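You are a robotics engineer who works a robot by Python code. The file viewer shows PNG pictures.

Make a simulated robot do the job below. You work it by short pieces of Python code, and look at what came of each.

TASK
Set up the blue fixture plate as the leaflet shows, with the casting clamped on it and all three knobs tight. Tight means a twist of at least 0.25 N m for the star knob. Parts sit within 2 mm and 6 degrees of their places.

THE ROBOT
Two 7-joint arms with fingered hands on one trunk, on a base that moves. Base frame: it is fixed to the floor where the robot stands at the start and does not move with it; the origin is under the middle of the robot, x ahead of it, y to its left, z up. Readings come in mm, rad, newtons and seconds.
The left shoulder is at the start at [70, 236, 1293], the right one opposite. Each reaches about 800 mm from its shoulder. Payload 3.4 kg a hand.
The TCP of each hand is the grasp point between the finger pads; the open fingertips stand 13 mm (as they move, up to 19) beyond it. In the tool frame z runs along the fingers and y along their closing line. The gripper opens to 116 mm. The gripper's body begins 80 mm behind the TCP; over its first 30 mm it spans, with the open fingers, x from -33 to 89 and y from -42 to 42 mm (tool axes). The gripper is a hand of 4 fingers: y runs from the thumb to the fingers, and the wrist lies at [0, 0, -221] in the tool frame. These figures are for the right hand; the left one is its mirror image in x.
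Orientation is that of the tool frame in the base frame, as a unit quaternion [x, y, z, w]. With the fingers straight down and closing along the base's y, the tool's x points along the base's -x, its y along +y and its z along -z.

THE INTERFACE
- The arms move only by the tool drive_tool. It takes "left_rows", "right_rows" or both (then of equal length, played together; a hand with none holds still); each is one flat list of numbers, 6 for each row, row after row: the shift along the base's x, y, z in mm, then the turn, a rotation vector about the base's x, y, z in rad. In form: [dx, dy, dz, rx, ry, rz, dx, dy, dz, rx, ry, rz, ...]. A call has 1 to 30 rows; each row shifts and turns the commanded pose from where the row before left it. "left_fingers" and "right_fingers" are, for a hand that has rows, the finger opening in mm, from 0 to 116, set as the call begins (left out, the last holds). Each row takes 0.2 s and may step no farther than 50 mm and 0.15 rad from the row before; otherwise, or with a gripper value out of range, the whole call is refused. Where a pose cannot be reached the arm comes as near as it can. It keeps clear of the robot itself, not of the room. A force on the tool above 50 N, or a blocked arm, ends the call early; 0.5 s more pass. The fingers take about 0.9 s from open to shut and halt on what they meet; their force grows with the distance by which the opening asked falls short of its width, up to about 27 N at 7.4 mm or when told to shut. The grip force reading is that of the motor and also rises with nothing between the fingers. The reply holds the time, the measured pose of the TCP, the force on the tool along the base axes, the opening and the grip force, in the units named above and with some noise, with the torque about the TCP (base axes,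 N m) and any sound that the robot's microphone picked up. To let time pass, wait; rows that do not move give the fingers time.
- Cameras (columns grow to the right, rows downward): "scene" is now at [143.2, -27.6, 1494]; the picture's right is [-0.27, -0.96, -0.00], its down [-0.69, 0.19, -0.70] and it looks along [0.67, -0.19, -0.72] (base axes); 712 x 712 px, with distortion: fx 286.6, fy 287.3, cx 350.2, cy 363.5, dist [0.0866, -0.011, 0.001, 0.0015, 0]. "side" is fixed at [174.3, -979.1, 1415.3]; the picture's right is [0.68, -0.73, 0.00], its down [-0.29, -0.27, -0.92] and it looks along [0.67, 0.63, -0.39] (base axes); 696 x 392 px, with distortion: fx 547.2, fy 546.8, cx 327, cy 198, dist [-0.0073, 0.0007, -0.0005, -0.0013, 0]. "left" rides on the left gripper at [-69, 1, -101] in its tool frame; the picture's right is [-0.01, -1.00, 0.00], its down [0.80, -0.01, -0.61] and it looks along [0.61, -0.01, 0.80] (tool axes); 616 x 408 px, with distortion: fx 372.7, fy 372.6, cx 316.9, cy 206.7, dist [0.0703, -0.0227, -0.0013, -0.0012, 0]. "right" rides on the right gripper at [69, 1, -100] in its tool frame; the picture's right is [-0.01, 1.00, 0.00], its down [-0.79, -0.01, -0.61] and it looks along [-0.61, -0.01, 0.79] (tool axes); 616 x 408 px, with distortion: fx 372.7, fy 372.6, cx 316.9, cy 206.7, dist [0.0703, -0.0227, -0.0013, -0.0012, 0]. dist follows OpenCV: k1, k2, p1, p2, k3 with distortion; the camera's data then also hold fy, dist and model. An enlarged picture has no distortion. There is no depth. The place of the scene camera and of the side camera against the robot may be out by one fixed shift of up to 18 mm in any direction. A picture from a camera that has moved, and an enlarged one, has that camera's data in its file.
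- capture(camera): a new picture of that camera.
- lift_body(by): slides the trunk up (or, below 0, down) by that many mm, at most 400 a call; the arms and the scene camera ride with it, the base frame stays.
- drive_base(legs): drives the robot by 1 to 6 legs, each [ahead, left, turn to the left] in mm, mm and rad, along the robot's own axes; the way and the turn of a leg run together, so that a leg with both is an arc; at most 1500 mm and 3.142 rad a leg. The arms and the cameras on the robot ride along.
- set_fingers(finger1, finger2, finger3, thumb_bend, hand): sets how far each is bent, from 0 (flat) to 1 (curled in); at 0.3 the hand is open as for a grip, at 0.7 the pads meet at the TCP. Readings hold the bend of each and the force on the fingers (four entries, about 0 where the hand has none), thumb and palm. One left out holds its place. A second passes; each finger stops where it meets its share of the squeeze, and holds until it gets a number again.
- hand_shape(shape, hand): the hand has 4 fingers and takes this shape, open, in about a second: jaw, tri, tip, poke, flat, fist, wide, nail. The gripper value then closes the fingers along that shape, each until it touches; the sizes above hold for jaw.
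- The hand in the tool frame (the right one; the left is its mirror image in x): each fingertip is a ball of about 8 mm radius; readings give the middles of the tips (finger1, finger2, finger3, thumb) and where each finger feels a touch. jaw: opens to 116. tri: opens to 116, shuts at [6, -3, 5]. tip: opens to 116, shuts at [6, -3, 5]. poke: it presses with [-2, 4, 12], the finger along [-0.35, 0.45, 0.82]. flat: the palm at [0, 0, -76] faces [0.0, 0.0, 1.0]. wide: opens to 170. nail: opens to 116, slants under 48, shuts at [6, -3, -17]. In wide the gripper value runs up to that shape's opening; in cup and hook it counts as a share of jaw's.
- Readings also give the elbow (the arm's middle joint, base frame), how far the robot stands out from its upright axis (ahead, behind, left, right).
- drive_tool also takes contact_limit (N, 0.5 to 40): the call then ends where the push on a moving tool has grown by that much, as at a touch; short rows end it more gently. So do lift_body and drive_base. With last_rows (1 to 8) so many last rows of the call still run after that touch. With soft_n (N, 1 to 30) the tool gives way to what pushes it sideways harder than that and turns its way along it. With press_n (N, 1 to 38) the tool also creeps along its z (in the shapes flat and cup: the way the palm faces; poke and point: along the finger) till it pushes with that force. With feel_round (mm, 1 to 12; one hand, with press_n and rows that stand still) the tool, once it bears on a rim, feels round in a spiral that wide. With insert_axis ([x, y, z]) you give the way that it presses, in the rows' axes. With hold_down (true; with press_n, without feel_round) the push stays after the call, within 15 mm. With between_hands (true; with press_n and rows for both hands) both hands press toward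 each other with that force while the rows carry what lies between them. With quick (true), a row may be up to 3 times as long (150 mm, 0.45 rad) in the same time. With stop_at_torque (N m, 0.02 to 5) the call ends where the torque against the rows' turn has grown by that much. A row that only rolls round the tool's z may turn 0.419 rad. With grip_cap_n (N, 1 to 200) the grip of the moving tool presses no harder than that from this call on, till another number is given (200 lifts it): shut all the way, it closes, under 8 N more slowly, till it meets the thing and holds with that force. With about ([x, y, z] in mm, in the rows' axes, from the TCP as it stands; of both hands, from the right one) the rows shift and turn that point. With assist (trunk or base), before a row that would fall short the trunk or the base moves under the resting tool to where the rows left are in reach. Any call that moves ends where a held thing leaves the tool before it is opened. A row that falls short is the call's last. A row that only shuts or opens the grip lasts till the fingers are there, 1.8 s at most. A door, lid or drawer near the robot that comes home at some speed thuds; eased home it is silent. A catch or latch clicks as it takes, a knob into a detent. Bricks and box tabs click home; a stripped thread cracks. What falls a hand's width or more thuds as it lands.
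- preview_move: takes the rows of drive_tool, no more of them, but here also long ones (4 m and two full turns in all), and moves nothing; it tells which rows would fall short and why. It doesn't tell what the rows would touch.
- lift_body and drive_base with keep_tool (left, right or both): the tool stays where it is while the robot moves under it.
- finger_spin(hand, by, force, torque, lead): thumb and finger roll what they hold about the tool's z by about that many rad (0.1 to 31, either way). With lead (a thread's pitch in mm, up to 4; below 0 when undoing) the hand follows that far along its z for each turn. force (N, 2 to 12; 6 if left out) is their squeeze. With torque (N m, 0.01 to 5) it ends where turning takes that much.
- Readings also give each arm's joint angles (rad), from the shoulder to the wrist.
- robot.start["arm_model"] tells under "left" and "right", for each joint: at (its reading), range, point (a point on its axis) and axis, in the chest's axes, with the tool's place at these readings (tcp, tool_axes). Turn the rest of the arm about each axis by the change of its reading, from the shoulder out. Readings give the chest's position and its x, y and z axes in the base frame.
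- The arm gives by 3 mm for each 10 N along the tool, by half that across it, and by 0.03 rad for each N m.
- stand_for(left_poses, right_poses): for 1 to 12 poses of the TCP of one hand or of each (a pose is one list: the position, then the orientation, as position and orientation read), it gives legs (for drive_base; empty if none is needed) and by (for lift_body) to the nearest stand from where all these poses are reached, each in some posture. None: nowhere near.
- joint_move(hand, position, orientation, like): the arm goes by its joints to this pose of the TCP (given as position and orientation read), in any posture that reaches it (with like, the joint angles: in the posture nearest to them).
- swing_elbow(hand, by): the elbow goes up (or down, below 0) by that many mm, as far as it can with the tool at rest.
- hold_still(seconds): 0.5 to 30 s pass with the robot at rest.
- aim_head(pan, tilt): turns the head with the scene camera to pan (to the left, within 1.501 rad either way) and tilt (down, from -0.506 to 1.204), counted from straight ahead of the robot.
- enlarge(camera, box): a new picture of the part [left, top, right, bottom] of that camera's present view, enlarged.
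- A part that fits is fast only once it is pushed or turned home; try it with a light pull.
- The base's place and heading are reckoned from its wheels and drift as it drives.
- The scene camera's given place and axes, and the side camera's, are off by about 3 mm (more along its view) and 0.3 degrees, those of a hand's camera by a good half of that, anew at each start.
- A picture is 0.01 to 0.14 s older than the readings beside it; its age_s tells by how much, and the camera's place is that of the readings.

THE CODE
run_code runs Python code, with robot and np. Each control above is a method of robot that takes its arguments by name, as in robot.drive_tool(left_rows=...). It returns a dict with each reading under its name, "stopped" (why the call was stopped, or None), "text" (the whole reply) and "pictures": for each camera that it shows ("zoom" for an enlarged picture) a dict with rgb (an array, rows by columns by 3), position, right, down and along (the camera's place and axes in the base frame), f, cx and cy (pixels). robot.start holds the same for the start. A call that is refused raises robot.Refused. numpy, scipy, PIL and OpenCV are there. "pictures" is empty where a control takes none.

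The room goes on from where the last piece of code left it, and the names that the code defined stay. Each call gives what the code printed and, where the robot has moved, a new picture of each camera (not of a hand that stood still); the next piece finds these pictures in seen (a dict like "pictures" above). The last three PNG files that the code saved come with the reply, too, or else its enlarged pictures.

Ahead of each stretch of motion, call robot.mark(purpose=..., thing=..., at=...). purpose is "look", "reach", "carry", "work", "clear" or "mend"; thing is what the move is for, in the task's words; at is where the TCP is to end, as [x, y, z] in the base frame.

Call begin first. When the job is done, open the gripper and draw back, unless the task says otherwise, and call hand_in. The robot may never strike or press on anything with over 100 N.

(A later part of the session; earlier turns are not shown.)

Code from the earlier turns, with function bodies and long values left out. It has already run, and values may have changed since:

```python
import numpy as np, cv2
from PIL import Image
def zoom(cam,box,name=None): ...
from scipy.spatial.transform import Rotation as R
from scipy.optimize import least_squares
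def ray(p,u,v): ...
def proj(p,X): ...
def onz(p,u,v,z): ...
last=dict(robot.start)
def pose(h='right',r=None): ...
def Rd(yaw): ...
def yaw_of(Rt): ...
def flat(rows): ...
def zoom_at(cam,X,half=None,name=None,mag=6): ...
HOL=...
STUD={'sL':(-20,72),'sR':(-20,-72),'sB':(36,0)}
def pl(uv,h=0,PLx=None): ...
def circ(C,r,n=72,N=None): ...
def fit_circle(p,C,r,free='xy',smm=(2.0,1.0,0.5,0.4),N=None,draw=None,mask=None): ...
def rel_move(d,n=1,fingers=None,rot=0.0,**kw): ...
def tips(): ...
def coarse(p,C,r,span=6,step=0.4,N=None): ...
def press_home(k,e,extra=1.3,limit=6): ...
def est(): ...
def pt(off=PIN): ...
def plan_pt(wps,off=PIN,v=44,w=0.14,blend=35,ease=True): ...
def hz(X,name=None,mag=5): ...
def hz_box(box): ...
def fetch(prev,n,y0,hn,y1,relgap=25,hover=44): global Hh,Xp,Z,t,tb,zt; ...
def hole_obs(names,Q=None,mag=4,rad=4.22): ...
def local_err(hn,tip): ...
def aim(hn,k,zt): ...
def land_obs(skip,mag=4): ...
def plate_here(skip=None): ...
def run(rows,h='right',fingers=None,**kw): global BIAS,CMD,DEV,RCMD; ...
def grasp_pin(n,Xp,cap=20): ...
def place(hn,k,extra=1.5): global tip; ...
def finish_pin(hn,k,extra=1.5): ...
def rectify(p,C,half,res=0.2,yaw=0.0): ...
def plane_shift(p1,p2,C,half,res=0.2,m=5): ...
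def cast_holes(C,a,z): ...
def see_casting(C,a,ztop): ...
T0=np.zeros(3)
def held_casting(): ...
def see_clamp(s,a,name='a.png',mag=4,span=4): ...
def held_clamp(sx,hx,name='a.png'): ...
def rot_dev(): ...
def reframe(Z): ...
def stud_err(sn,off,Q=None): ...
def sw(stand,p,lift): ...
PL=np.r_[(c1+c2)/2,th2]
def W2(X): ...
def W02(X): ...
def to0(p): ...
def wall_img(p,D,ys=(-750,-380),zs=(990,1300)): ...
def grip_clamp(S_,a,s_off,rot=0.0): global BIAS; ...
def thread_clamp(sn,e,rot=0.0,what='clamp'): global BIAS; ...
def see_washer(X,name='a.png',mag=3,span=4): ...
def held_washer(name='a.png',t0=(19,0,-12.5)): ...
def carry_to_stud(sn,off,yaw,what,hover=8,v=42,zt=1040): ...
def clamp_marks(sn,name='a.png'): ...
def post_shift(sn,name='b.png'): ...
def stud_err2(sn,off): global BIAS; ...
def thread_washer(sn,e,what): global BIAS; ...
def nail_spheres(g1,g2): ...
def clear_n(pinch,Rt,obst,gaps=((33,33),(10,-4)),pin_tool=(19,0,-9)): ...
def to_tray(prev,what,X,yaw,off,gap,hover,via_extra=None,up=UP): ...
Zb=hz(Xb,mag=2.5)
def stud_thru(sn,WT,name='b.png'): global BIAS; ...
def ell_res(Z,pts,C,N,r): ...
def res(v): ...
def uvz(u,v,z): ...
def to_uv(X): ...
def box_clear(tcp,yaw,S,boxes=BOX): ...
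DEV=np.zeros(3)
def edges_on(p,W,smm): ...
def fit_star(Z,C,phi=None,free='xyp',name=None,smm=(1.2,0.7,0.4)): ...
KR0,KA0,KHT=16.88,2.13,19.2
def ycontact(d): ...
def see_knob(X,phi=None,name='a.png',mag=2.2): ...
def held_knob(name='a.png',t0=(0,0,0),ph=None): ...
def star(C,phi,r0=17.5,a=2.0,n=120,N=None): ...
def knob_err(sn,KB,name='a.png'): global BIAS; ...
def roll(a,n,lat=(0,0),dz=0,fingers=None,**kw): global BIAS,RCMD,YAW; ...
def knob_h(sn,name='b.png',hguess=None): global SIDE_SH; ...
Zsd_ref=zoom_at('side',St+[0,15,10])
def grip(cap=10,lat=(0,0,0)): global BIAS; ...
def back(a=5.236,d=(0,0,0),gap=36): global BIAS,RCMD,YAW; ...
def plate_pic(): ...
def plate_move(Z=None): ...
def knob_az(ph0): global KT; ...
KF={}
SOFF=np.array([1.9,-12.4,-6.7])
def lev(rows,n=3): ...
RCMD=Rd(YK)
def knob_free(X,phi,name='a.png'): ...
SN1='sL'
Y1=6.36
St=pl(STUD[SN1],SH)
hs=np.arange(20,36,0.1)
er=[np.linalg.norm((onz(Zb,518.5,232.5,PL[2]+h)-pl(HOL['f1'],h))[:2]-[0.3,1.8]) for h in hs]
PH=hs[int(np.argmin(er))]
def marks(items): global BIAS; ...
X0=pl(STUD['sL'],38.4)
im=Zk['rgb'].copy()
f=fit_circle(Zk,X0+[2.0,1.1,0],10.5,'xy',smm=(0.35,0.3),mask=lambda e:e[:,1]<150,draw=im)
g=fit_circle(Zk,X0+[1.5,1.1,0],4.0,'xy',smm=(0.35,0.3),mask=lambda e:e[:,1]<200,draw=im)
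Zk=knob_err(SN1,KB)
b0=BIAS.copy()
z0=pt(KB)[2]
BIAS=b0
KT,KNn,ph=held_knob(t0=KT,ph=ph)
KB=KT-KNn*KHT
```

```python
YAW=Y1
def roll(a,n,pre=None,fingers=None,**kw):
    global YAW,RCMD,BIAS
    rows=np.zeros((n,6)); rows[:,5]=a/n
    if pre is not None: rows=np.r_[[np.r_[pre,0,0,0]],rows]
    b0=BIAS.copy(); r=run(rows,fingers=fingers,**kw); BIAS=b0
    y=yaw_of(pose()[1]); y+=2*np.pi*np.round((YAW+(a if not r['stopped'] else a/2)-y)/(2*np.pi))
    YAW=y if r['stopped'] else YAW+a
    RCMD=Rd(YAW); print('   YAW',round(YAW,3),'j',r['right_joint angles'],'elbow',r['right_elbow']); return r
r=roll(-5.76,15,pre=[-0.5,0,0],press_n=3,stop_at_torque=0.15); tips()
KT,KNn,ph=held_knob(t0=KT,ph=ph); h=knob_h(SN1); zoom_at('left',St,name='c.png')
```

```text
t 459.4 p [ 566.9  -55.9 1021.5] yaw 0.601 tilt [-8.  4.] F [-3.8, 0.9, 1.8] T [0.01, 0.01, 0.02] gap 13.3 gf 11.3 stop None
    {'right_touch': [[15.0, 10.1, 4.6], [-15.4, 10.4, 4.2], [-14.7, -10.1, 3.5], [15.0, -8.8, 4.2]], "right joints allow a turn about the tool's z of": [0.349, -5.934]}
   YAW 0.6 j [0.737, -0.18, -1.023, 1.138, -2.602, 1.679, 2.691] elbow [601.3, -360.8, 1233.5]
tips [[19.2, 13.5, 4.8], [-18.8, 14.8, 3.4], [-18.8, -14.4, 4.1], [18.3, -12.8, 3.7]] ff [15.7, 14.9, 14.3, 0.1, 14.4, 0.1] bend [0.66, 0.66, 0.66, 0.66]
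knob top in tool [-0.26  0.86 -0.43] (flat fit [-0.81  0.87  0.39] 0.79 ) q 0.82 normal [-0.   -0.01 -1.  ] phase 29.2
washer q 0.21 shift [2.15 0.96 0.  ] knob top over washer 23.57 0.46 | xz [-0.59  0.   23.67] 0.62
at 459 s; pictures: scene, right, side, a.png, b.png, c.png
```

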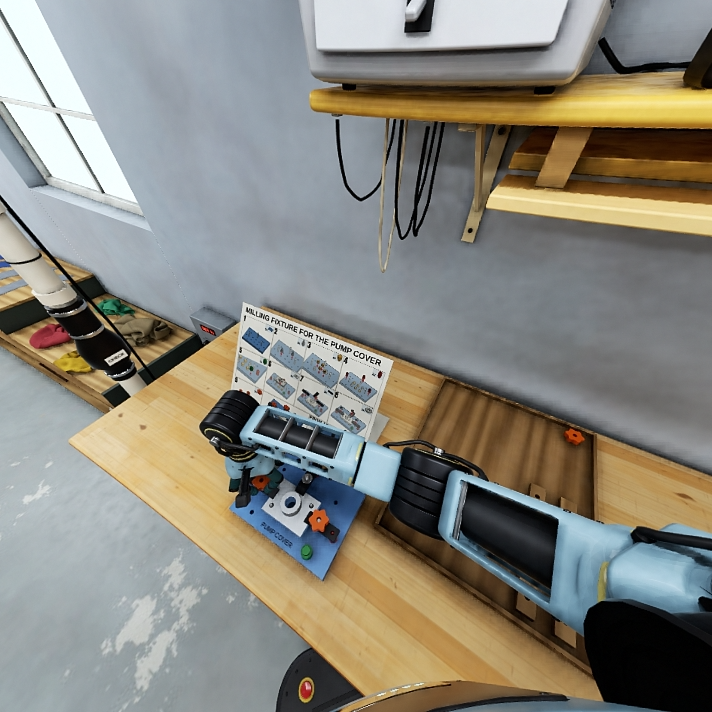

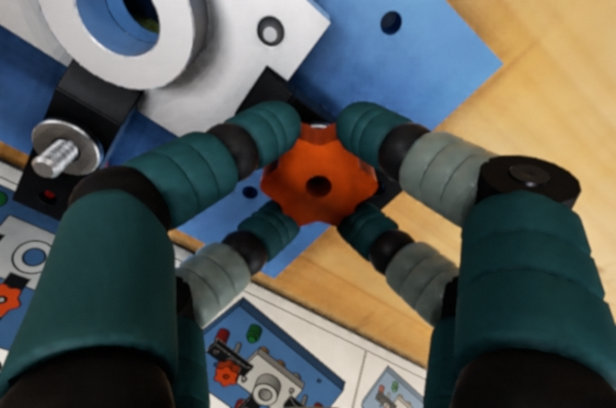

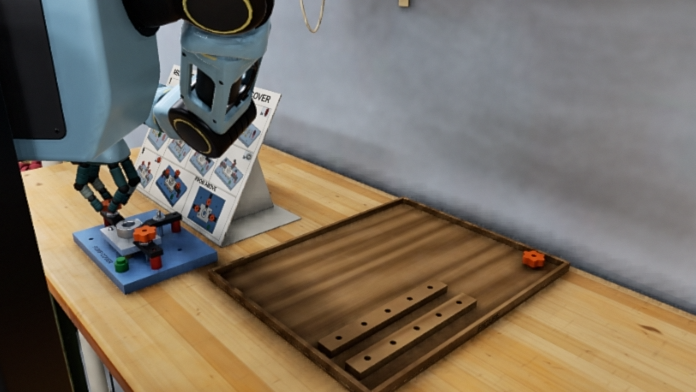

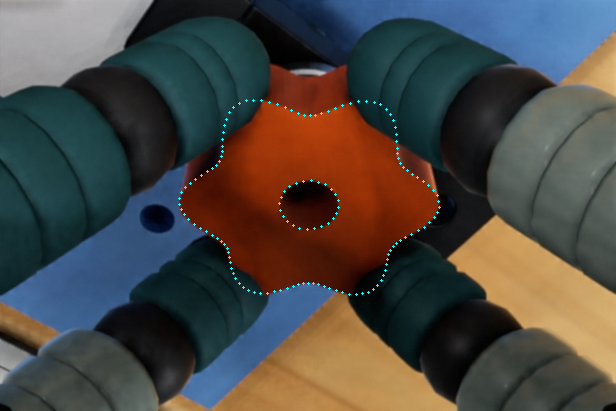

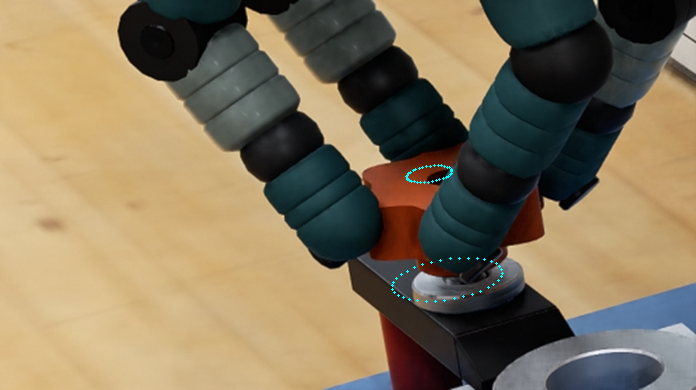

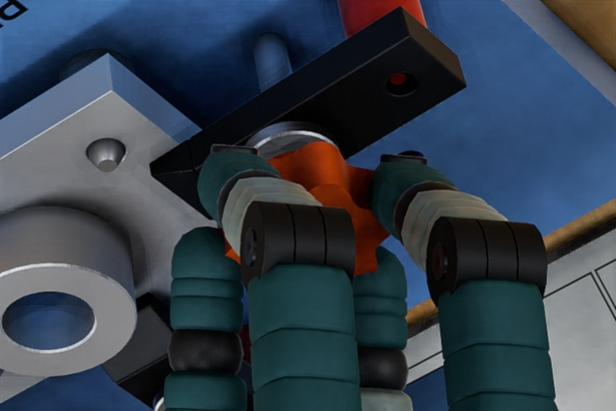

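```python
WREF={}
def knob_h(sn,name='b.png',px=None):
    Xw=pl(STUD[sn],37.9); Z=zoom_at('side',Xw+[0,15,8],mag=9); im=Z['rgb'].copy()
    if px is not None:
        X0=onz(Z,*px,Xw[2]+SOFF[2]); uc=proj(Z,X0)[0]
        f=fit_circle(Z,X0,10.6,'xy',smm=(0.8,0.5,0.35),mask=lambda e:e[:,1]>uc[1]+3); WREF[sn]=f[0][:3]
    W=WREF[sn]
    for u,v in proj(Z,circ(W,10.6,36)): cv2.circle(im,(int(round(u)),int(round(v))),1,(255,255,0),-1)
    st=[(edges_on(Z,circ(W+[0,0,h],4.3),0.25)[4].sum(),h) for h in np.arange(18,25,0.25)]
    g=fit_circle(Z,W+[0,0,max(st)[1]],4.3,'xz',smm=(0.6,0.4,0.3),draw=im)
    Image.fromarray(im).save(name); print('   knob top over washer',(g[0][:3]-W).round(2),g[1]); return g[0][2]-W[2]
h=knob_h(SN1,px=(468,283))
def cycle(ret,stroke,n,cap=10,zt=0.5,press=2.5,tq=0.15,gap=36,up=1.0):
    """open, swing back, re-centre while closing, turn; zt: where the knob's top is to lie in the tool"""
    global KT,ph
    F=np.array(last['right_wrist_force']); w=Rd(YAW).apply([KT[0],KT[1],0])
    r=back(ret,d=(0.12*F[0]+0.5*w[0],0.12*F[1]+0.5*w[1],np.clip(up+zt-KT[2],-1,5)),gap=gap)
    Kp,phi,q=knob_free(est()[0]+[0,0,-zt],YAW+np.radians(ph)-ret)
    d=np.clip(Kp+[0,0,zt]-est()[0],-1.5,1.5) if q>0.7 else np.zeros(3)
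    r=grip(cap,d); ph=np.degrees(phi-YAW)%60
    r=roll(-stroke,n,press_n=press,stop_at_torque=tq); tips()
    KT,N_,ph=held_knob(t0=(0,0,zt-1),ph=ph); knob_h(SN1); return r
for k in range(2):
    r=cycle(5.76,5.76,15)
    if r['stopped']: break
zoom_at('left',St,name='c.png')
```

```text
knob top over washer [ 0.07  0.   23.17] 0.61
t 463.3 p [ 566.7  -54.8 1021.4] yaw 0.076 tilt [-2. 12.] F [0.0, 0.3, 0.0] T [0.01, 0.0, -0.02] gap 37.7 gf 0.0 stop None
    {"right joints allow a turn about the tool's z of": [6.109, -0.175]}
     dev [ 0.47  0.7  -1.31] rot [12.  2. -1.] bias [-0.51  1.94 -2.53]
   YAW 6.36 j [1.239, -0.079, -1.731, 1.15, -1.831, 1.307, -2.782] elbow [661.9, -336.4, 1327.3]
knob [ 565.45  -55.61 1022.21    1.11] 0.99 in tool [ 0.24 -0.2   0.89] phase 59.1 offset [-0.22 -0.22 -0.89] DEV [ 0.47  0.7  -1.31]
t 464.9 p [ 566.7  -55.7 1021.6] yaw 0.076 tilt [-2. 10.] F [0.2, -0.4, -0.5] T [-0.02, 0.02, 0.03] gap 17.2 gf 6.9 stop None
    {'right_touch': [[14.4, 11.0, 4.2], [-13.9, 11.3, 4.3], [-14.0, -10.7, 3.2], [14.0, -11.0, 4.1]], "right joints allow a turn about the tool's z of": [6.109, -0.175]}
     dev [ 0.25 -0.07 -1.35] rot [10.  2. -1.] bias [-0.55  1.8  -2.53]
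tips [[18.4, 15.9, 4.0], [-19.3, 14.9, 3.9], [-18.9, -13.7, 4.5], [18.9, -14.8, 4.3]] ff [5.0, 5.3, 5.3, 0.0, 5.0, 0.0] bend [0.65, 0.66, 0.66, 0.64]
t 468.6 p [ 567.1  -54.7 1020.8] yaw 0.601 tilt [-4.  5.] F [0.5, -0.1, 1.3] T [0.0, -0.03, 0.04] gap 16.2 gf 10.0 stop None
    {'right_touch': [[15.0, 10.6, 3.9], [-15.8, 11.0, 4.1], [-15.5, -9.9, 4.1], [15.1, -9.9, 3.9]], "right joints allow a turn about the tool's z of": [0.349, -5.934]}
   YAW 0.6 j [0.902, -0.113, -1.267, 1.126, -2.325, 1.573, 2.817] elbow [627.4, -359.7, 1256.8]
tips [[18.8, 15.0, 3.4], [-18.7, 14.1, 4.2], [-19.6, -12.2, 4.3], [19.2, -14.6, 4.1]] ff [9.7, 8.3, 9.5, 0.0, 7.9, 0.1] bend [0.66, 0.66, 0.67, 0.65]
knob top in tool [ 0.44  0.54 -0.91] (flat fit [ 0.19  0.54 -0.5 ] 0.78 ) q 0.92 normal [ 0.01 -0.   -1.  ] phase 59.8
   knob top over washer [ 0.06  0.   22.06] 0.67
t 472.5 p [ 565.   -55.2 1020.7] yaw 0.078 tilt [-2. 10.] F [0.4, 0.7, -0.1] T [-0.02, -0.03, 0.0] gap 35.6 gf 0.1 stop None
    {"right joints allow a turn about the tool's z of": [6.109, -0.175]}
     dev [-0.72 -0.09 -1.07] rot [10.  2.  1.] bias [-0.72  1.8  -2.49]
   YAW 6.36 j [1.276, -0.093, -1.789, 1.141, -1.77, 1.269, -2.779] elbow [666.4, -333.7, 1339.7]
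knob [ 566.86  -55.1  1021.36    1.64] 0.98 in tool [-0.76 -0.38  0.79] phase 29.8 offset [ 0.78 -0.32 -0.79] DEV [-0.72 -0.09 -1.07]
t 473.9 p [ 566.3  -56.  1021. ] yaw 0.078 tilt [-2. 10.] F [-0.5, -1.1, 1.0] T [-0.04, -0.01, 0.06] gap 13.6 gf 7.1 stop None
    {'right_touch': [[13.7, 11.7, 4.5], [-14.5, 11.2, 5.0], [-14.6, -9.9, 5.2], [15.0, -9.9, 4.9]], "right joints allow a turn about the tool's z of": [6.109, -0.175]}
     dev [-0.51 -0.06 -1.28] rot [10.  2.  1.] bias [-0.68  1.8  -2.52]
tips [[19.1, 15.7, 3.6], [-19.2, 14.9, 5.6], [-18.5, -13.7, 4.8], [18.4, -14.4, 4.7]] ff [5.7, 5.8, 5.4, 0.0, 6.9, 0.1] bend [0.65, 0.65, 0.66, 0.66]
t 477.6 p [ 567.7  -55.6 1018.2] yaw 0.603 tilt [-9.  3.] F [0.7, -1.3, 1.9] T [0.0, -0.01, 0.04] gap 13.6 gf 9.6 stop None
    {'right_touch': [[15.3, 9.6, 3.8], [-14.7, 10.3, 4.2], [-14.9, -9.8, 5.0], [14.8, -10.1, 3.6]], "right joints allow a turn about the tool's z of": [0.175, -5.934]}
   YAW 0.6 j [0.995, -0.091, -1.401, 1.121, -2.175, 1.497, 2.868] elbow [645.2, -349.7, 1276.0]
tips [[19.6, 15.0, 4.2], [-18.4, 13.5, 4.4], [-18.5, -12.9, 3.8], [19.1, -13.4, 4.5]] ff [9.8, 10.8, 10.2, 0.0, 11.5, 0.0] bend [0.65, 0.66, 0.67, 0.66]
knob top in tool [ 0.66  0.62 -1.45] (flat fit [ 0.09  0.6  -0.5 ] 0.73 ) q 0.88 normal [ 0.   -0.02 -1.  ] phase 30.3
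   knob top over washer [ 0.05  0.   20.93] 0.68
at 478 s; pictures: scene, right, side, a.png, b.png, c.png
```

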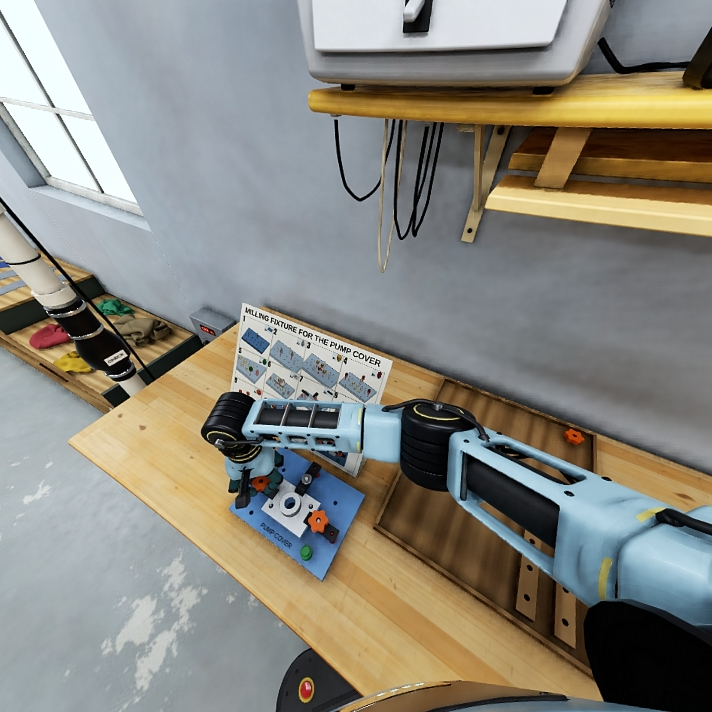

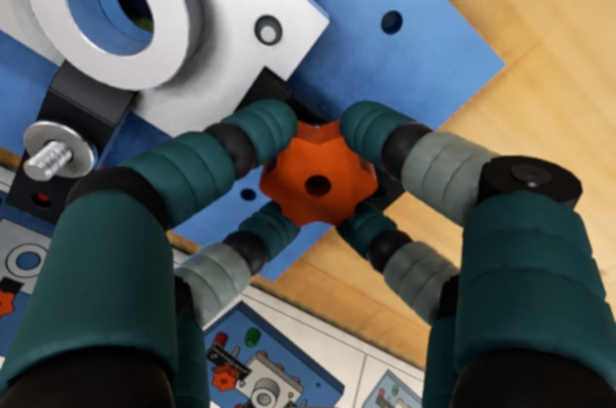

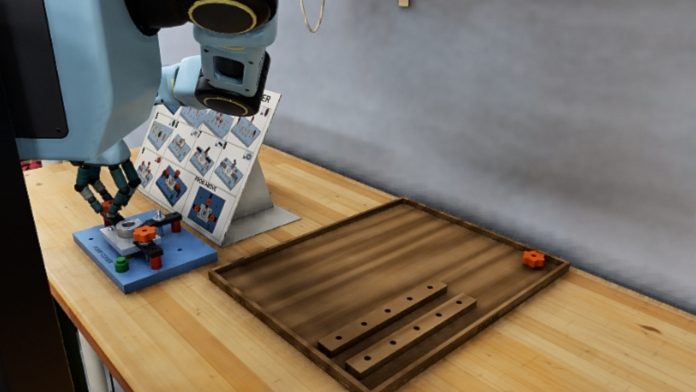

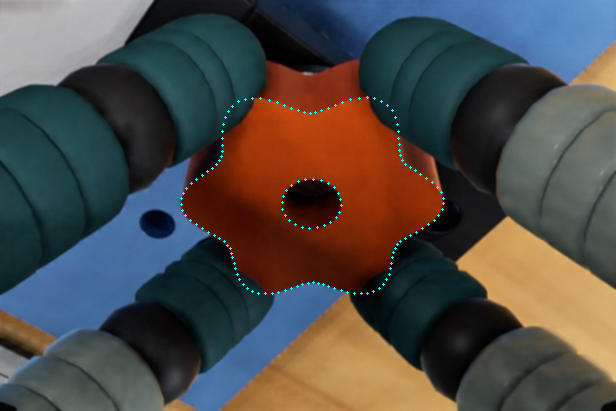

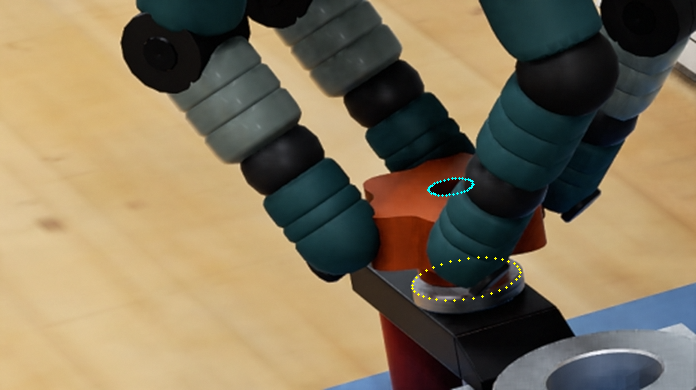

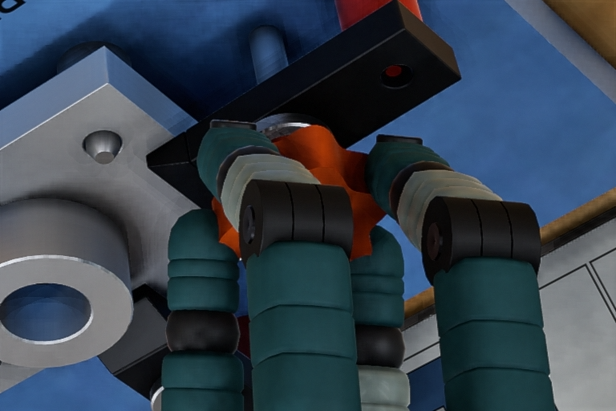

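```python
r=cycle(5.76,5.76,15)
if not r['stopped']:
    robot.mark(purpose='work',thing='tighten the second star knob',at=[float(v) for v in est()[0]+[0,0,-1]])
    PREF=plate_pic()
    ret=5.236+np.radians((ph+30)%60-30)
    r=cycle(ret,ret,26,cap=27,press=2,tq=0.25,up=0.8); plate_move()
zoom_at('left',St,name='c.png')
```

```text
t 481.4 p [ 566.3  -56.  1021. ] yaw 0.078 tilt [-4.  8.] F [0.3, 0.6, -0.3] T [0.04, 0.0, -0.01] gap 35.5 gf 0.0 stop None
    {"right joints allow a turn about the tool's z of": [5.934, -0.175]}
     dev [-0.7   0.05 -0.24] rot [8. 4. 1.] bias [-0.72  1.82 -2.34]
   YAW 6.36 j [1.307, -0.099, -1.836, 1.136, -1.719, 1.237, -2.777] elbow [665.6, -334.2, 1341.4]
knob [ 566.28  -55.24 1020.01    1.29] 0.99 in tool [0.22 0.02 0.68] phase 9.7 offset [-0.22  0.   -0.68] DEV [-0.7   0.05 -0.24]
t 482.9 p [ 567.   -57.1 1019. ] yaw 0.076 tilt [-4.  8.] F [-0.1, -2.1, 0.6] T [0.01, 0.02, 0.04] gap 14.9 gf 8.0 stop None
    {'right_touch': [[14.0, 11.9, 3.5], [-14.1, 13.2, 3.6], [-14.3, -11.1, 4.0], [13.9, -11.2, 5.2]], "right joints allow a turn about the tool's z of": [5.934, -0.175]}
     dev [ 0.14 -0.84 -0.87] rot [ 8.  4. -1.] bias [-0.57  1.67 -2.45]
tips [[19.6, 15.0, 3.7], [-19.5, 16.3, 4.7], [-19.5, -14.3, 4.3], [19.1, -13.9, 5.4]] ff [5.2, 6.1, 4.8, 0.0, 6.8, 0.0] bend [0.65, 0.64, 0.66, 0.66]
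t 486.5 p [ 566.   -55.6 1016. ] yaw 0.599 tilt [-8.  6.] F [1.9, -1.0, 1.8] T [-0.03, 0.01, 0.02] gap 13.5 gf 7.5 stop None
    {'right_touch': [[14.5, 11.1, 4.1], [-14.3, 13.5, 3.5], [-13.7, -11.3, 4.1], [14.4, -10.7, 4.0]], "right joints allow a turn about the tool's z of": [0.175, -5.934]}
   YAW 0.6 j [1.072, -0.079, -1.515, 1.126, -2.059, 1.433, 2.913] elbow [653.7, -347.4, 1293.5]
tips [[19.1, 12.9, 4.2], [-18.5, 15.1, 4.7], [-19.5, -14.3, 4.3], [18.6, -12.4, 3.8]] ff [10.1, 10.1, 10.0, 0.0, 10.4, 0.0] bend [0.66, 0.65, 0.67, 0.66]
knob top in tool [ 0.12  0.61 -0.77] (flat fit [-0.06  0.6  -0.5 ] 0.91 ) q 0.9 normal [ 0.01 -0.01 -1.  ] phase 11.8
   knob top over washer [ 0.09  0.   19.8 ] 0.67
t 490.2 p [ 565.1  -55.8 1019.4] yaw -0.239 tilt [-1. 10.] F [0.9, 0.2, -0.5] T [-0.03, -0.01, -0.02] gap 37.6 gf 0.1 stop None
    {"right joints allow a turn about the tool's z of": [5.585, -0.524]}
     dev [-0.32  0.   -0.58] rot [10.  1.  3.] bias [-0.65  1.82 -2.4 ]
   YAW 6.042 j [1.318, -0.103, -1.855, 1.141, -1.707, 1.223, -2.45] elbow [661.9, -330.0, 1342.5]
knob [ 565.91  -55.05 1018.33    0.8 ] 0.97 in tool [-0.1   0.5   0.69] phase 59.5 offset [ 0.22  0.46 -0.69] DEV [-0.32  0.   -0.58]
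t 491.8 p [ 566.   -55.9 1017.1] yaw -0.241 tilt [-3. 10.] F [0.0, 1.8, 0.2] T [0.07, -0.02, -0.01] gap 17.0 gf 18.8 stop None
    {'right_touch': [[15.3, 10.0, 4.5], [-14.7, 8.4, 4.0], [-14.9, -9.7, 3.9], [15.7, -10.6, 3.3]], "right joints allow a turn about the tool's z of": [5.585, -0.524]}
     dev [ 0.16 -0.05 -1.72] rot [10.  3.  1.] bias [-0.57  1.81 -2.6 ]
tips [[18.7, 13.5, 4.1], [-18.8, 12.1, 4.2], [-19.0, -12.9, 3.2], [19.0, -14.1, 3.4]] ff [19.5, 17.8, 16.4, 0.0, 15.8, 0.0] bend [0.66, 0.68, 0.67, 0.64]
t 496.4 p [ 564.5  -54.5 1017.2] yaw 2.268 tilt [ -6. -13.] F [-1.6, 1.3, 0.3] T [-0.06, -0.08, -0.02] gap 15.9 gf 26.8 stop stopped in row 19 (right hand): the torque grew by the amount asked; the commanded pose is now the measured one
    {'right_touch': [[15.7, 9.6, 3.5], [-15.1, 7.3, 2.9], [-12.9, -9.3, 3.0], [16.6, -10.9, 3.5]], "right joints allow a turn about the tool's z of": [1.745, -4.189], 'stopped in row 19 (right hand)': 'the torque grew by the amount asked; the commanded pose is now the measured one'}
   YAW 2.268 j [1.199, -0.106, -1.696, 1.093, -1.859, 1.34, 1.276] elbow [655.9, -337.1, 1318.3]
tips [[18.7, 13.5, 4.1], [-19.6, 10.2, 3.6], [-19.3, -9.9, 3.2], [19.8, -12.9, 3.3]] ff [30.4, 26.8, 31.9, 0.1, 34.9, 0.0] bend [0.66, 0.69, 0.69, 0.64]
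knob top in tool [ 1.75 -0.98 -1.36] (flat fit [ 1.07 -1.04 -0.5 ] 0.64 ) q 0.85 normal [ 0.02  0.01 -1.  ] phase 55.3
   knob top over washer [ 0.36  0.   17.81] 0.4
   plate corners moved (mm in picture, match): [(np.float64(0.0), np.float64(0.0), 1.0), (np.float64(0.0), np.float64(0.0), 1.0), (np.float64(0.0), np.float64(0.0), 0.99)]
at 496 s; pictures: scene, right, side, a.png, b.png, c.png
```

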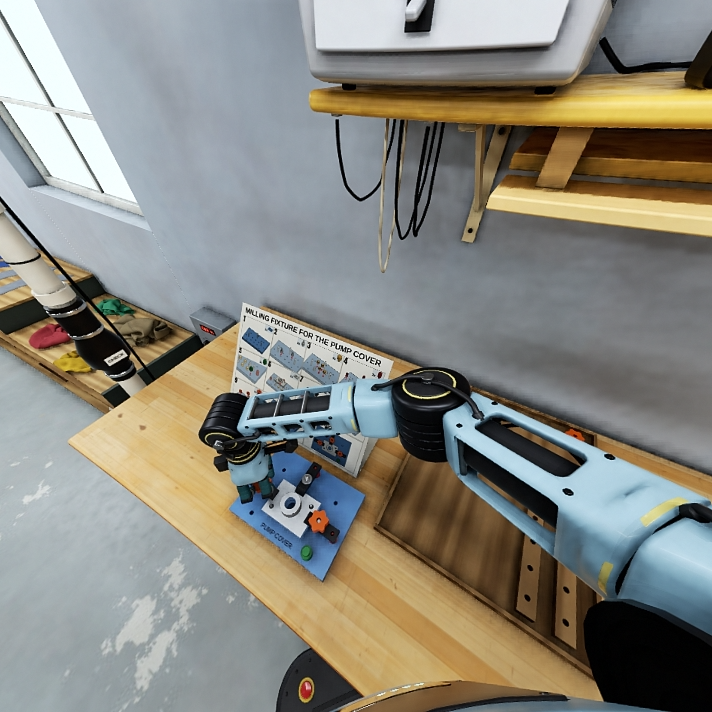

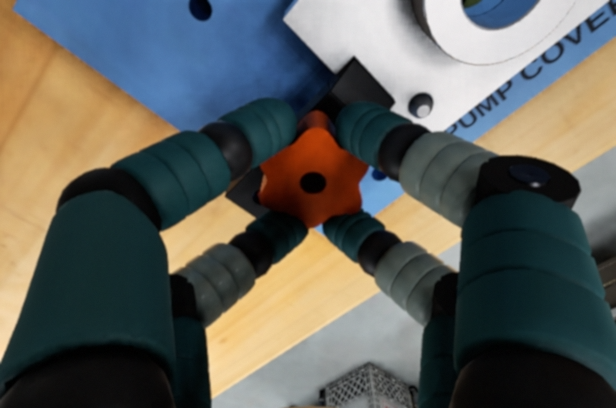

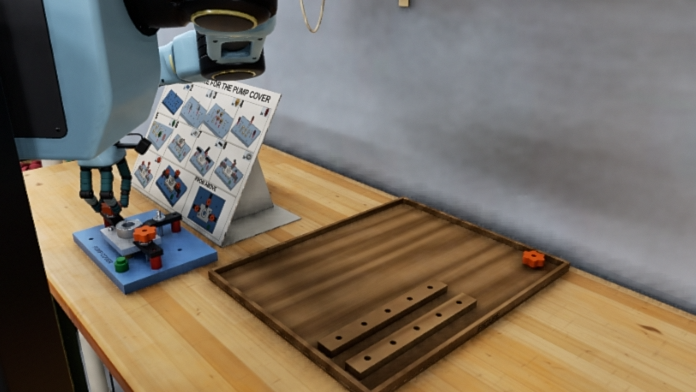

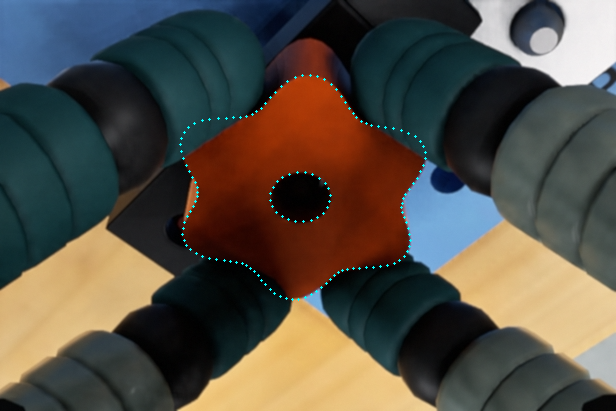

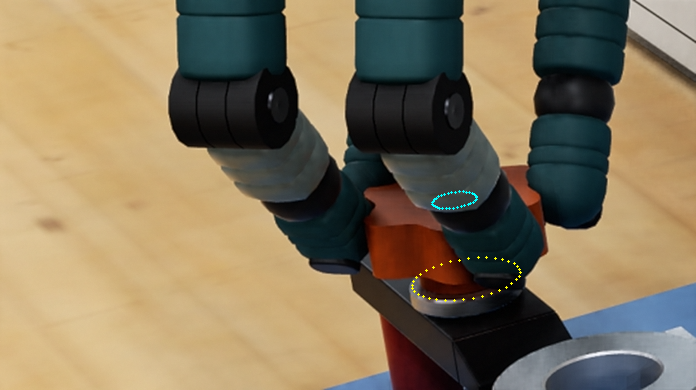

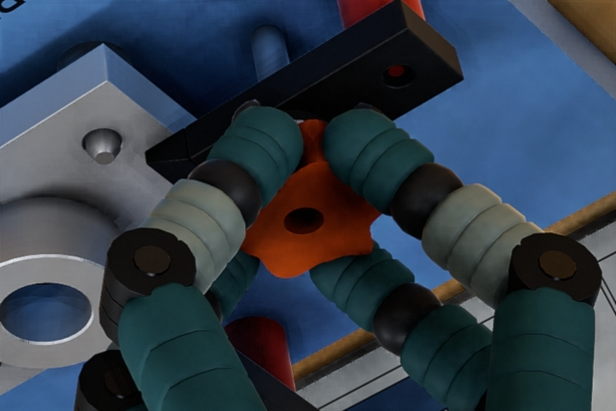

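```python
t0=last['right_wrist_torque'][2]; y0=YAW; ph0=ph
r=roll(-1.2,20,stop_at_torque=0.42); tips()
KT,N_,ph=held_knob(t0=KT,ph=(ph+5)%60); print('hand turned',np.degrees(y0-YAW),'knob turned',np.degrees(y0-YAW)-((ph-ph0+30)%60-30)); plate_move()
zoom_at('side',pl((-20,0),30),name='b.png',mag=5); zoom_at('left',pl((-20,0),30),name='c.png',mag=5)
```

```text
t 498.6 p [ 564.4  -52.8 1015.3] yaw 2.032 tilt [-3. -8.] F [-0.4, 3.8, -0.4] T [-0.06, -0.07, 0.18] gap 15.9 gf 27.2 stop stopped in row 5 (right hand): the torque grew by the amount asked; the commanded pose is now the measured one
    {'right_touch': [[16.2, 11.5, 3.7], [-14.6, 6.8, 2.8], [-13.9, -9.3, 5.6], [16.0, -12.6, 3.0]], "right joints allow a turn about the tool's z of": [1.571, -4.538], 'stopped in row 5 (right hand)': 'the torque grew by the amount asked; the commanded pose is now the measured one'}
   YAW 2.032 j [1.189, -0.105, -1.684, 1.094, -1.876, 1.344, 1.515] elbow [651.1, -338.6, 1317.9]
tips [[18.7, 13.5, 4.1], [-18.7, 7.6, 3.5], [-18.5, -10.5, 1.9], [19.2, -14.8, 1.8]] ff [43.7, 34.3, 37.8, 0.1, 38.9, 0.1] bend [0.66, 0.7, 0.7, 0.64]
knob top in tool [ 2.23 -0.69 -1.23] (flat fit [ 2.35 -0.7  -1.36] 0.74 ) q 0.8 normal [ 0.02  0.01 -1.  ] phase 59.8
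hand turned 13.542088499181197 knob turned 9.073238115705891
   plate corners moved (mm in picture, match): [(np.float64(0.0), np.float64(0.0), 1.0), (np.float64(0.0), np.float64(0.0), 1.0), (np.float64(0.0), np.float64(0.0), 0.99)]
at 499 s; pictures: scene, right, side, a.png, b.png, c.png
```

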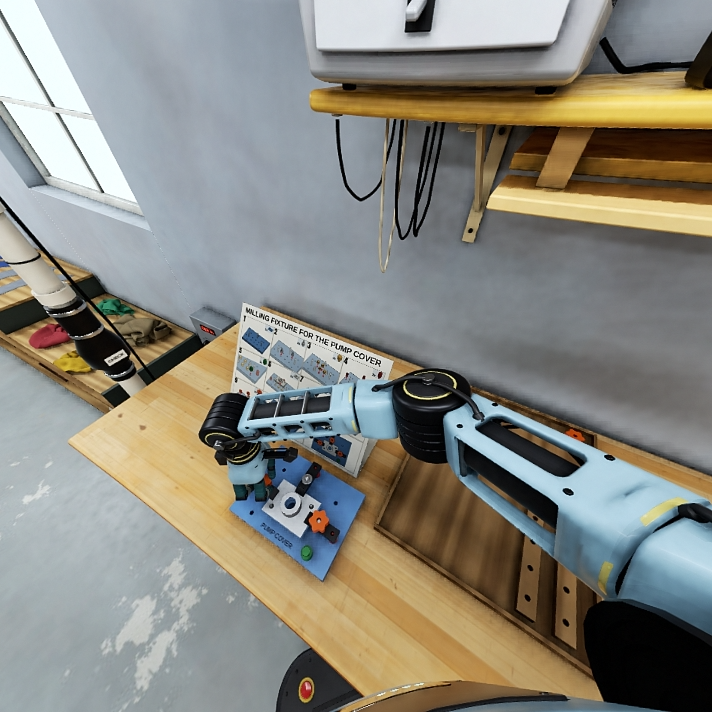

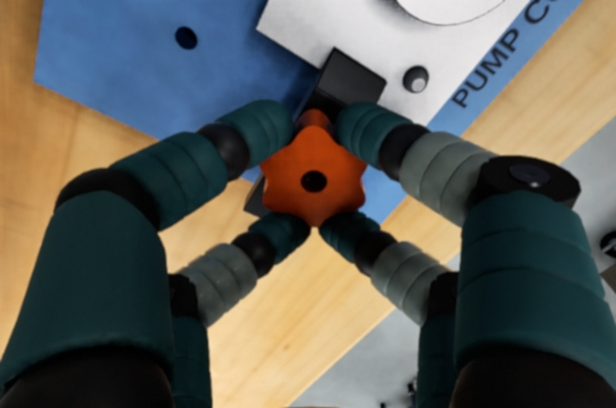

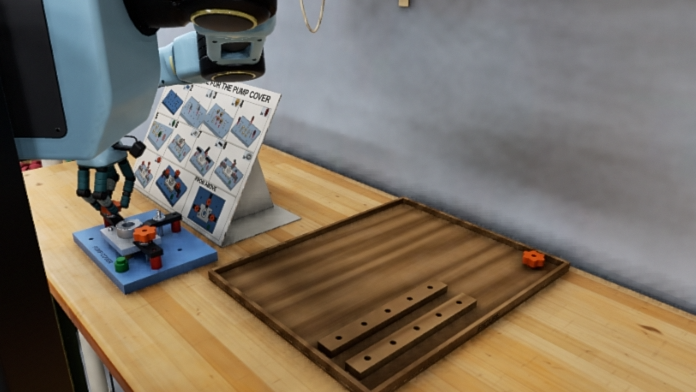

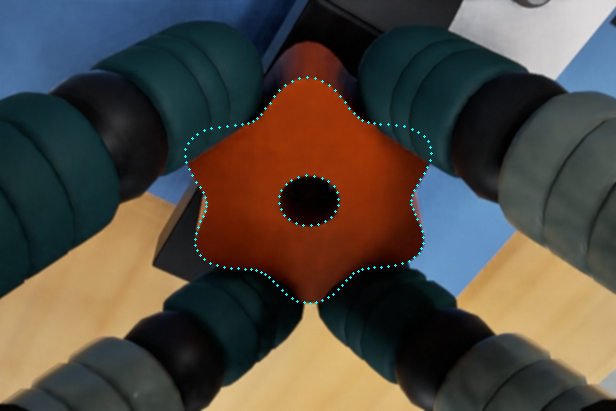

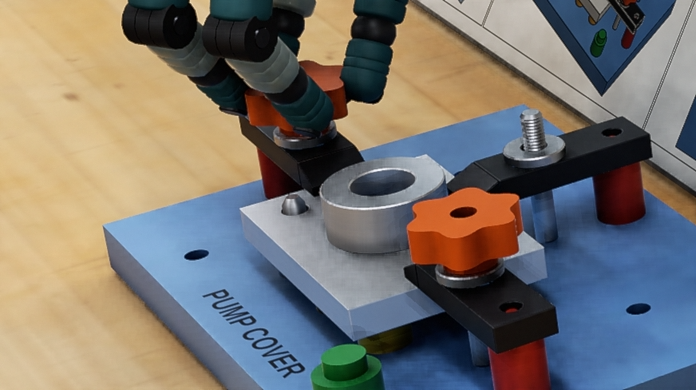

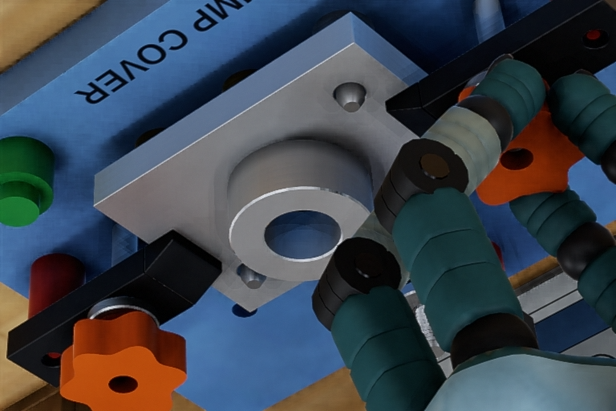

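```python
y0=YAW; ph0=ph
r=roll(-0.2,5,stop_at_torque=0.45); tips()
KT,N_,ph=held_knob(t0=KT,ph=(ph+5)%60); print('hand turned',np.degrees(y0-YAW),'knob turned',np.degrees(y0-YAW)-((ph-ph0+30)%60-30)); plate_move()
```

```text
t 501.0 p [ 564.7  -52.4 1015.2] yaw 1.845 tilt [-6. -5.] F [-0.6, 4.7, 0.2] T [0.05, -0.04, 0.51] gap 16.3 gf 27.3 stop None
    {'right_touch': [[15.8, 10.5, 4.2], [-14.1, 7.4, 2.9], [-14.1, -8.3, 7.0], [16.2, -11.3, 2.6]], "right joints allow a turn about the tool's z of": [1.396, -4.712]}
     dev [-0.12  0.87 -0.08] rot [-5.  6. 13.] bias [-0.62  1.97 -2.31]
   YAW 1.832 j [1.182, -0.094, -1.67, 1.107, -1.892, 1.346, 1.702] elbow [658.2, -338.9, 1314.2]
tips [[18.7, 13.5, 4.1], [-18.7, 7.6, 3.5], [-19.2, -8.8, 2.4], [19.2, -14.8, 1.8]] ff [48.9, 24.7, 55.6, 0.0, 40.5, 0.1] bend [0.66, 0.71, 0.7, 0.64]
knob top in tool [ 2.14 -0.65 -1.07] (flat fit [ 2.32 -0.67 -1.23] 0.69 ) q 0.77 normal [ 0.02  0.   -1.  ] phase 1.4
hand turned 11.459155902616462 knob turned 9.808335040211976
   plate corners moved (mm in picture, match): [(np.float64(0.0), np.float64(0.0), 1.0), (np.float64(0.0), np.float64(0.0), 1.0), (np.float64(0.0), np.float64(0.0), 0.99)]
at 501 s; pictures: scene, right, side, a.png
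```

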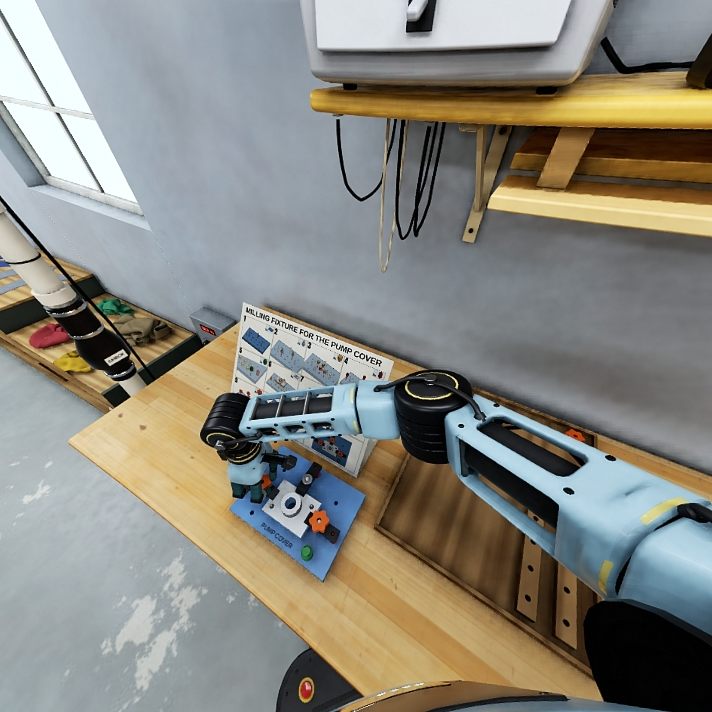

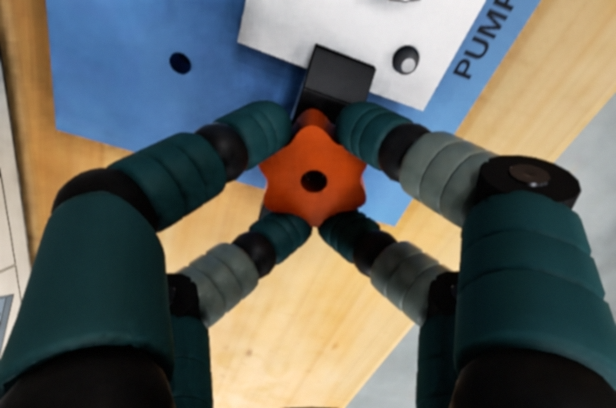

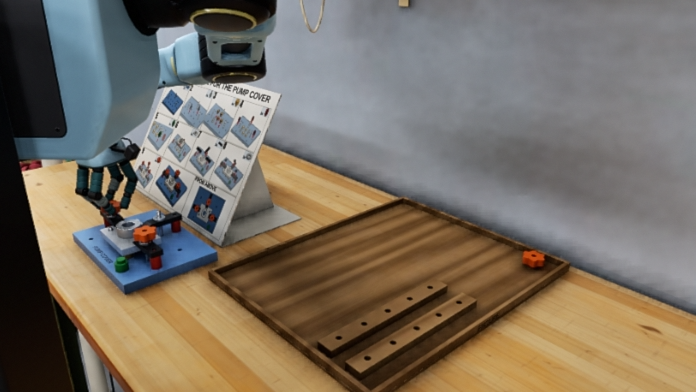

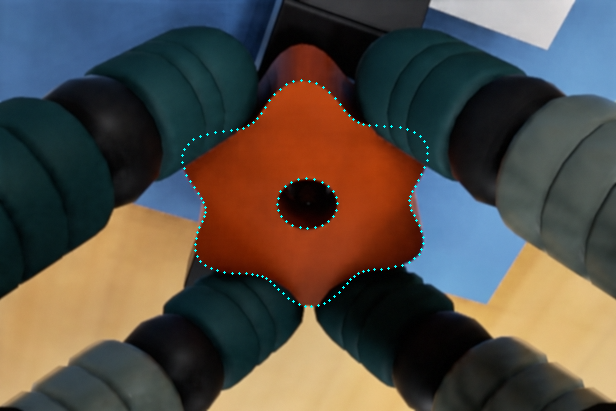

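```python
Za=zoom('scene',[448,205,488,245],'a.png'); Zb2=zoom('side',[375,0,433,33],'b.png')
```

```text
at 501 s; pictures: a.png, b.png
```

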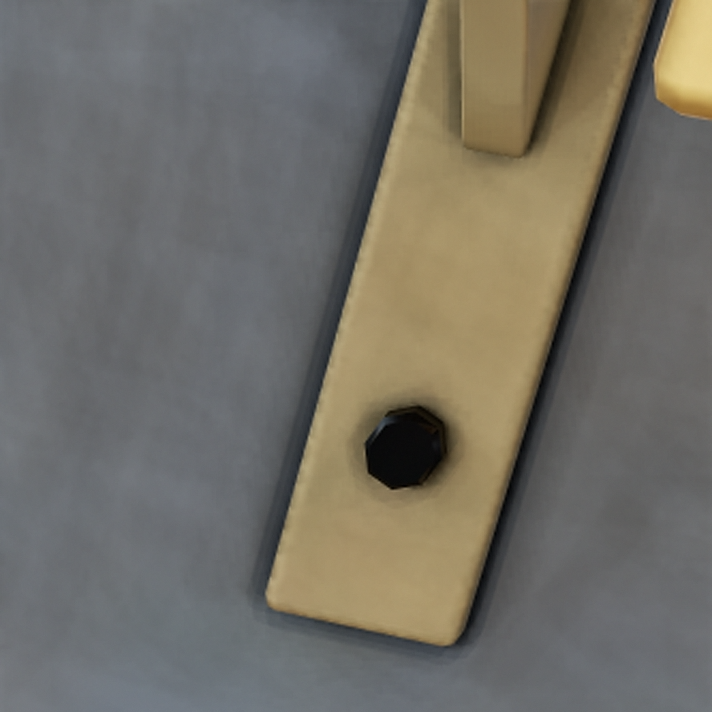

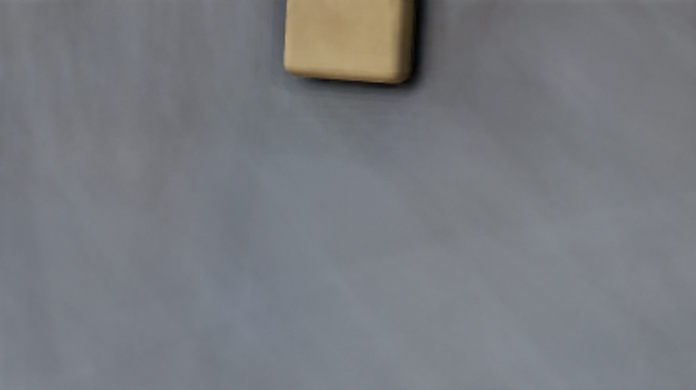

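```python
sd=robot.capture(camera='side')['pictures']['side']
def sray(X): d=np.array(X)-sd['position']; return d/np.linalg.norm(d)
cal=[(sray([642.41,-420.94,960]),[640.5,-408.5,966.7]),(sray(KF['knobB'][:3]+SOFF),[948.7,-647.5,966.7]),(sray(onz(sd,469.3,281,944)),[892.5,-615.8,950.9]),(sray(WREF['sL']),pl(STUD['sL'],38.3)),(sray(onz(Zsd_ref,431,314,990)),pl(STUD['sR'],37.9))]
def resc(v):
    o=np.array(sd['position'])+v[:3]; Rr=R.from_rotvec(v[3:]/1000)
    return np.r_[np.concatenate([np.cross(Rr.apply(d),np.array(X)-o) for d,X in cal]),v[:3]/12,v[3:]/5]
sc_=least_squares(resc,np.zeros(6)); print(sc_.x,np.abs(sc_.fun[:15]).max())
def side_ray(Z,u,v): o,d=ray(Z,u,v); return np.array(sd['position'])+sc_.x[:3],R.from_rotvec(sc_.x[3:]/1000).apply(d)
def cross2(r1,r2):
    A_=np.zeros((3,3)); b=np.zeros(3)
    for o,d in (r1,r2): P_=np.eye(3)-np.outer(d,d); A_+=P_; b+=P_@o
    X=np.linalg.solve(A_,b); return X,np.linalg.norm(np.cross(r1[1],X-r1[0]))
o,d=side_ray(sd,*proj(sd,KF['knobC'][:3]+SOFF)[0]); KCp=o+d*(966.7-o[2])/d[2]; print('knobC',KCp,to_uv(KCp))
for a_,b_ in (((268,608),(284,72)),((458,645),(401,82))):
    X,er=cross2(ray(Za,*a_),side_ray(Zb2,*b_)); print(X,er,'u behind knobC',to_uv(X)[0]-to_uv(KCp)[0])
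YK=-0.13
rows=plan_pt([(np.r_[est()[0][:2],1046],YAW),([600,-175,1050],1.6),([680,-320,1046],1.2),(np.r_[KCp[:2]+[-28,8],1022],0.0),(KCp+[0,0,27],YK)],off=T0,v=44,blend=25); print(len(rows))
print(robot.preview_move(right_rows=flat(rows))['text'])
```

```text
[-0.67  5.24  9.44 -3.74 -5.49 12.39] 1.36265198518646
knobC [1018.79 -665.43  966.7 ] [ 479.33 -498.98]
[1114.33 -276.79 1347.28] 2.2846144277279166 u behind knobC 64.04844870479599
[1114.23 -301.38 1346.96] 2.213479422745708 u behind knobC 65.92454372447776
21
every row is in reach
right fingertips at the last pose, as now bent (base frame): [[1002.0, -650.0, 990.0], [1039.0, -661.0, 991.0], [1036.0, -678.0, 992.0], [998.0, -678.0, 991.0]]
at 501 s; pictures: scene, side
```

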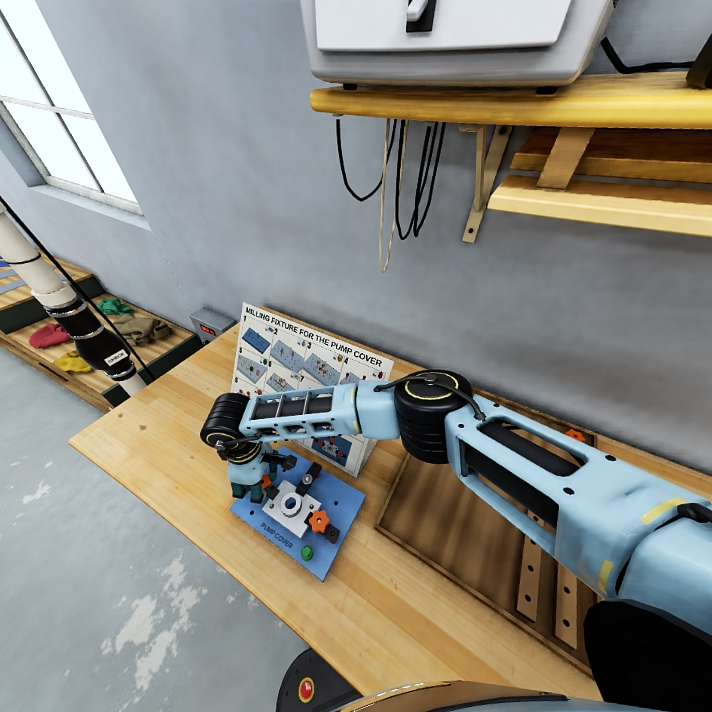

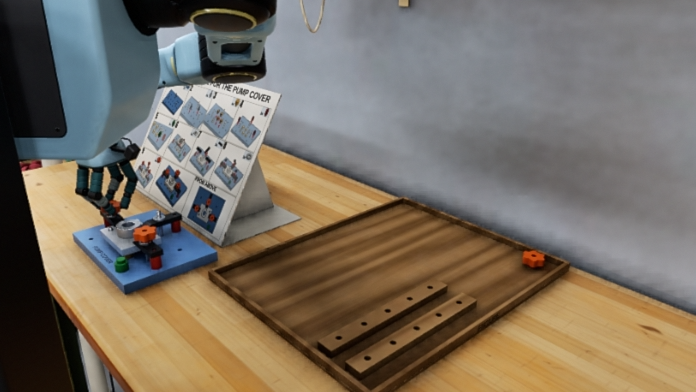

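```python
p,Rp=pose(); Xb_=p+Rp.apply([-48,0,-125])
def mark_tool(Z,name):
    im=Z['rgb'].copy()
    for x in (-40,-50,-60,-70):
        for z in (-100,-120,-140):
            for y in (-12,12):
                u,v=proj(Z,p+Rp.apply([x,y,z]))[0]; cv2.circle(im,(int(u),int(v)),2,{-40:(255,255,0),-50:(0,255,0),-60:(255,0,0),-70:(255,0,255)}[x],-1)
    Image.fromarray(im).save(name)
Z1=zoom_at('scene',Xb_,mag=7); mark_tool(Z1,'a.png')
Z2=zoom_at('left',Xb_,mag=2.5); mark_tool(Z2,'b.png')
```

```text
at 501 s; pictures: a.png, b.png
```

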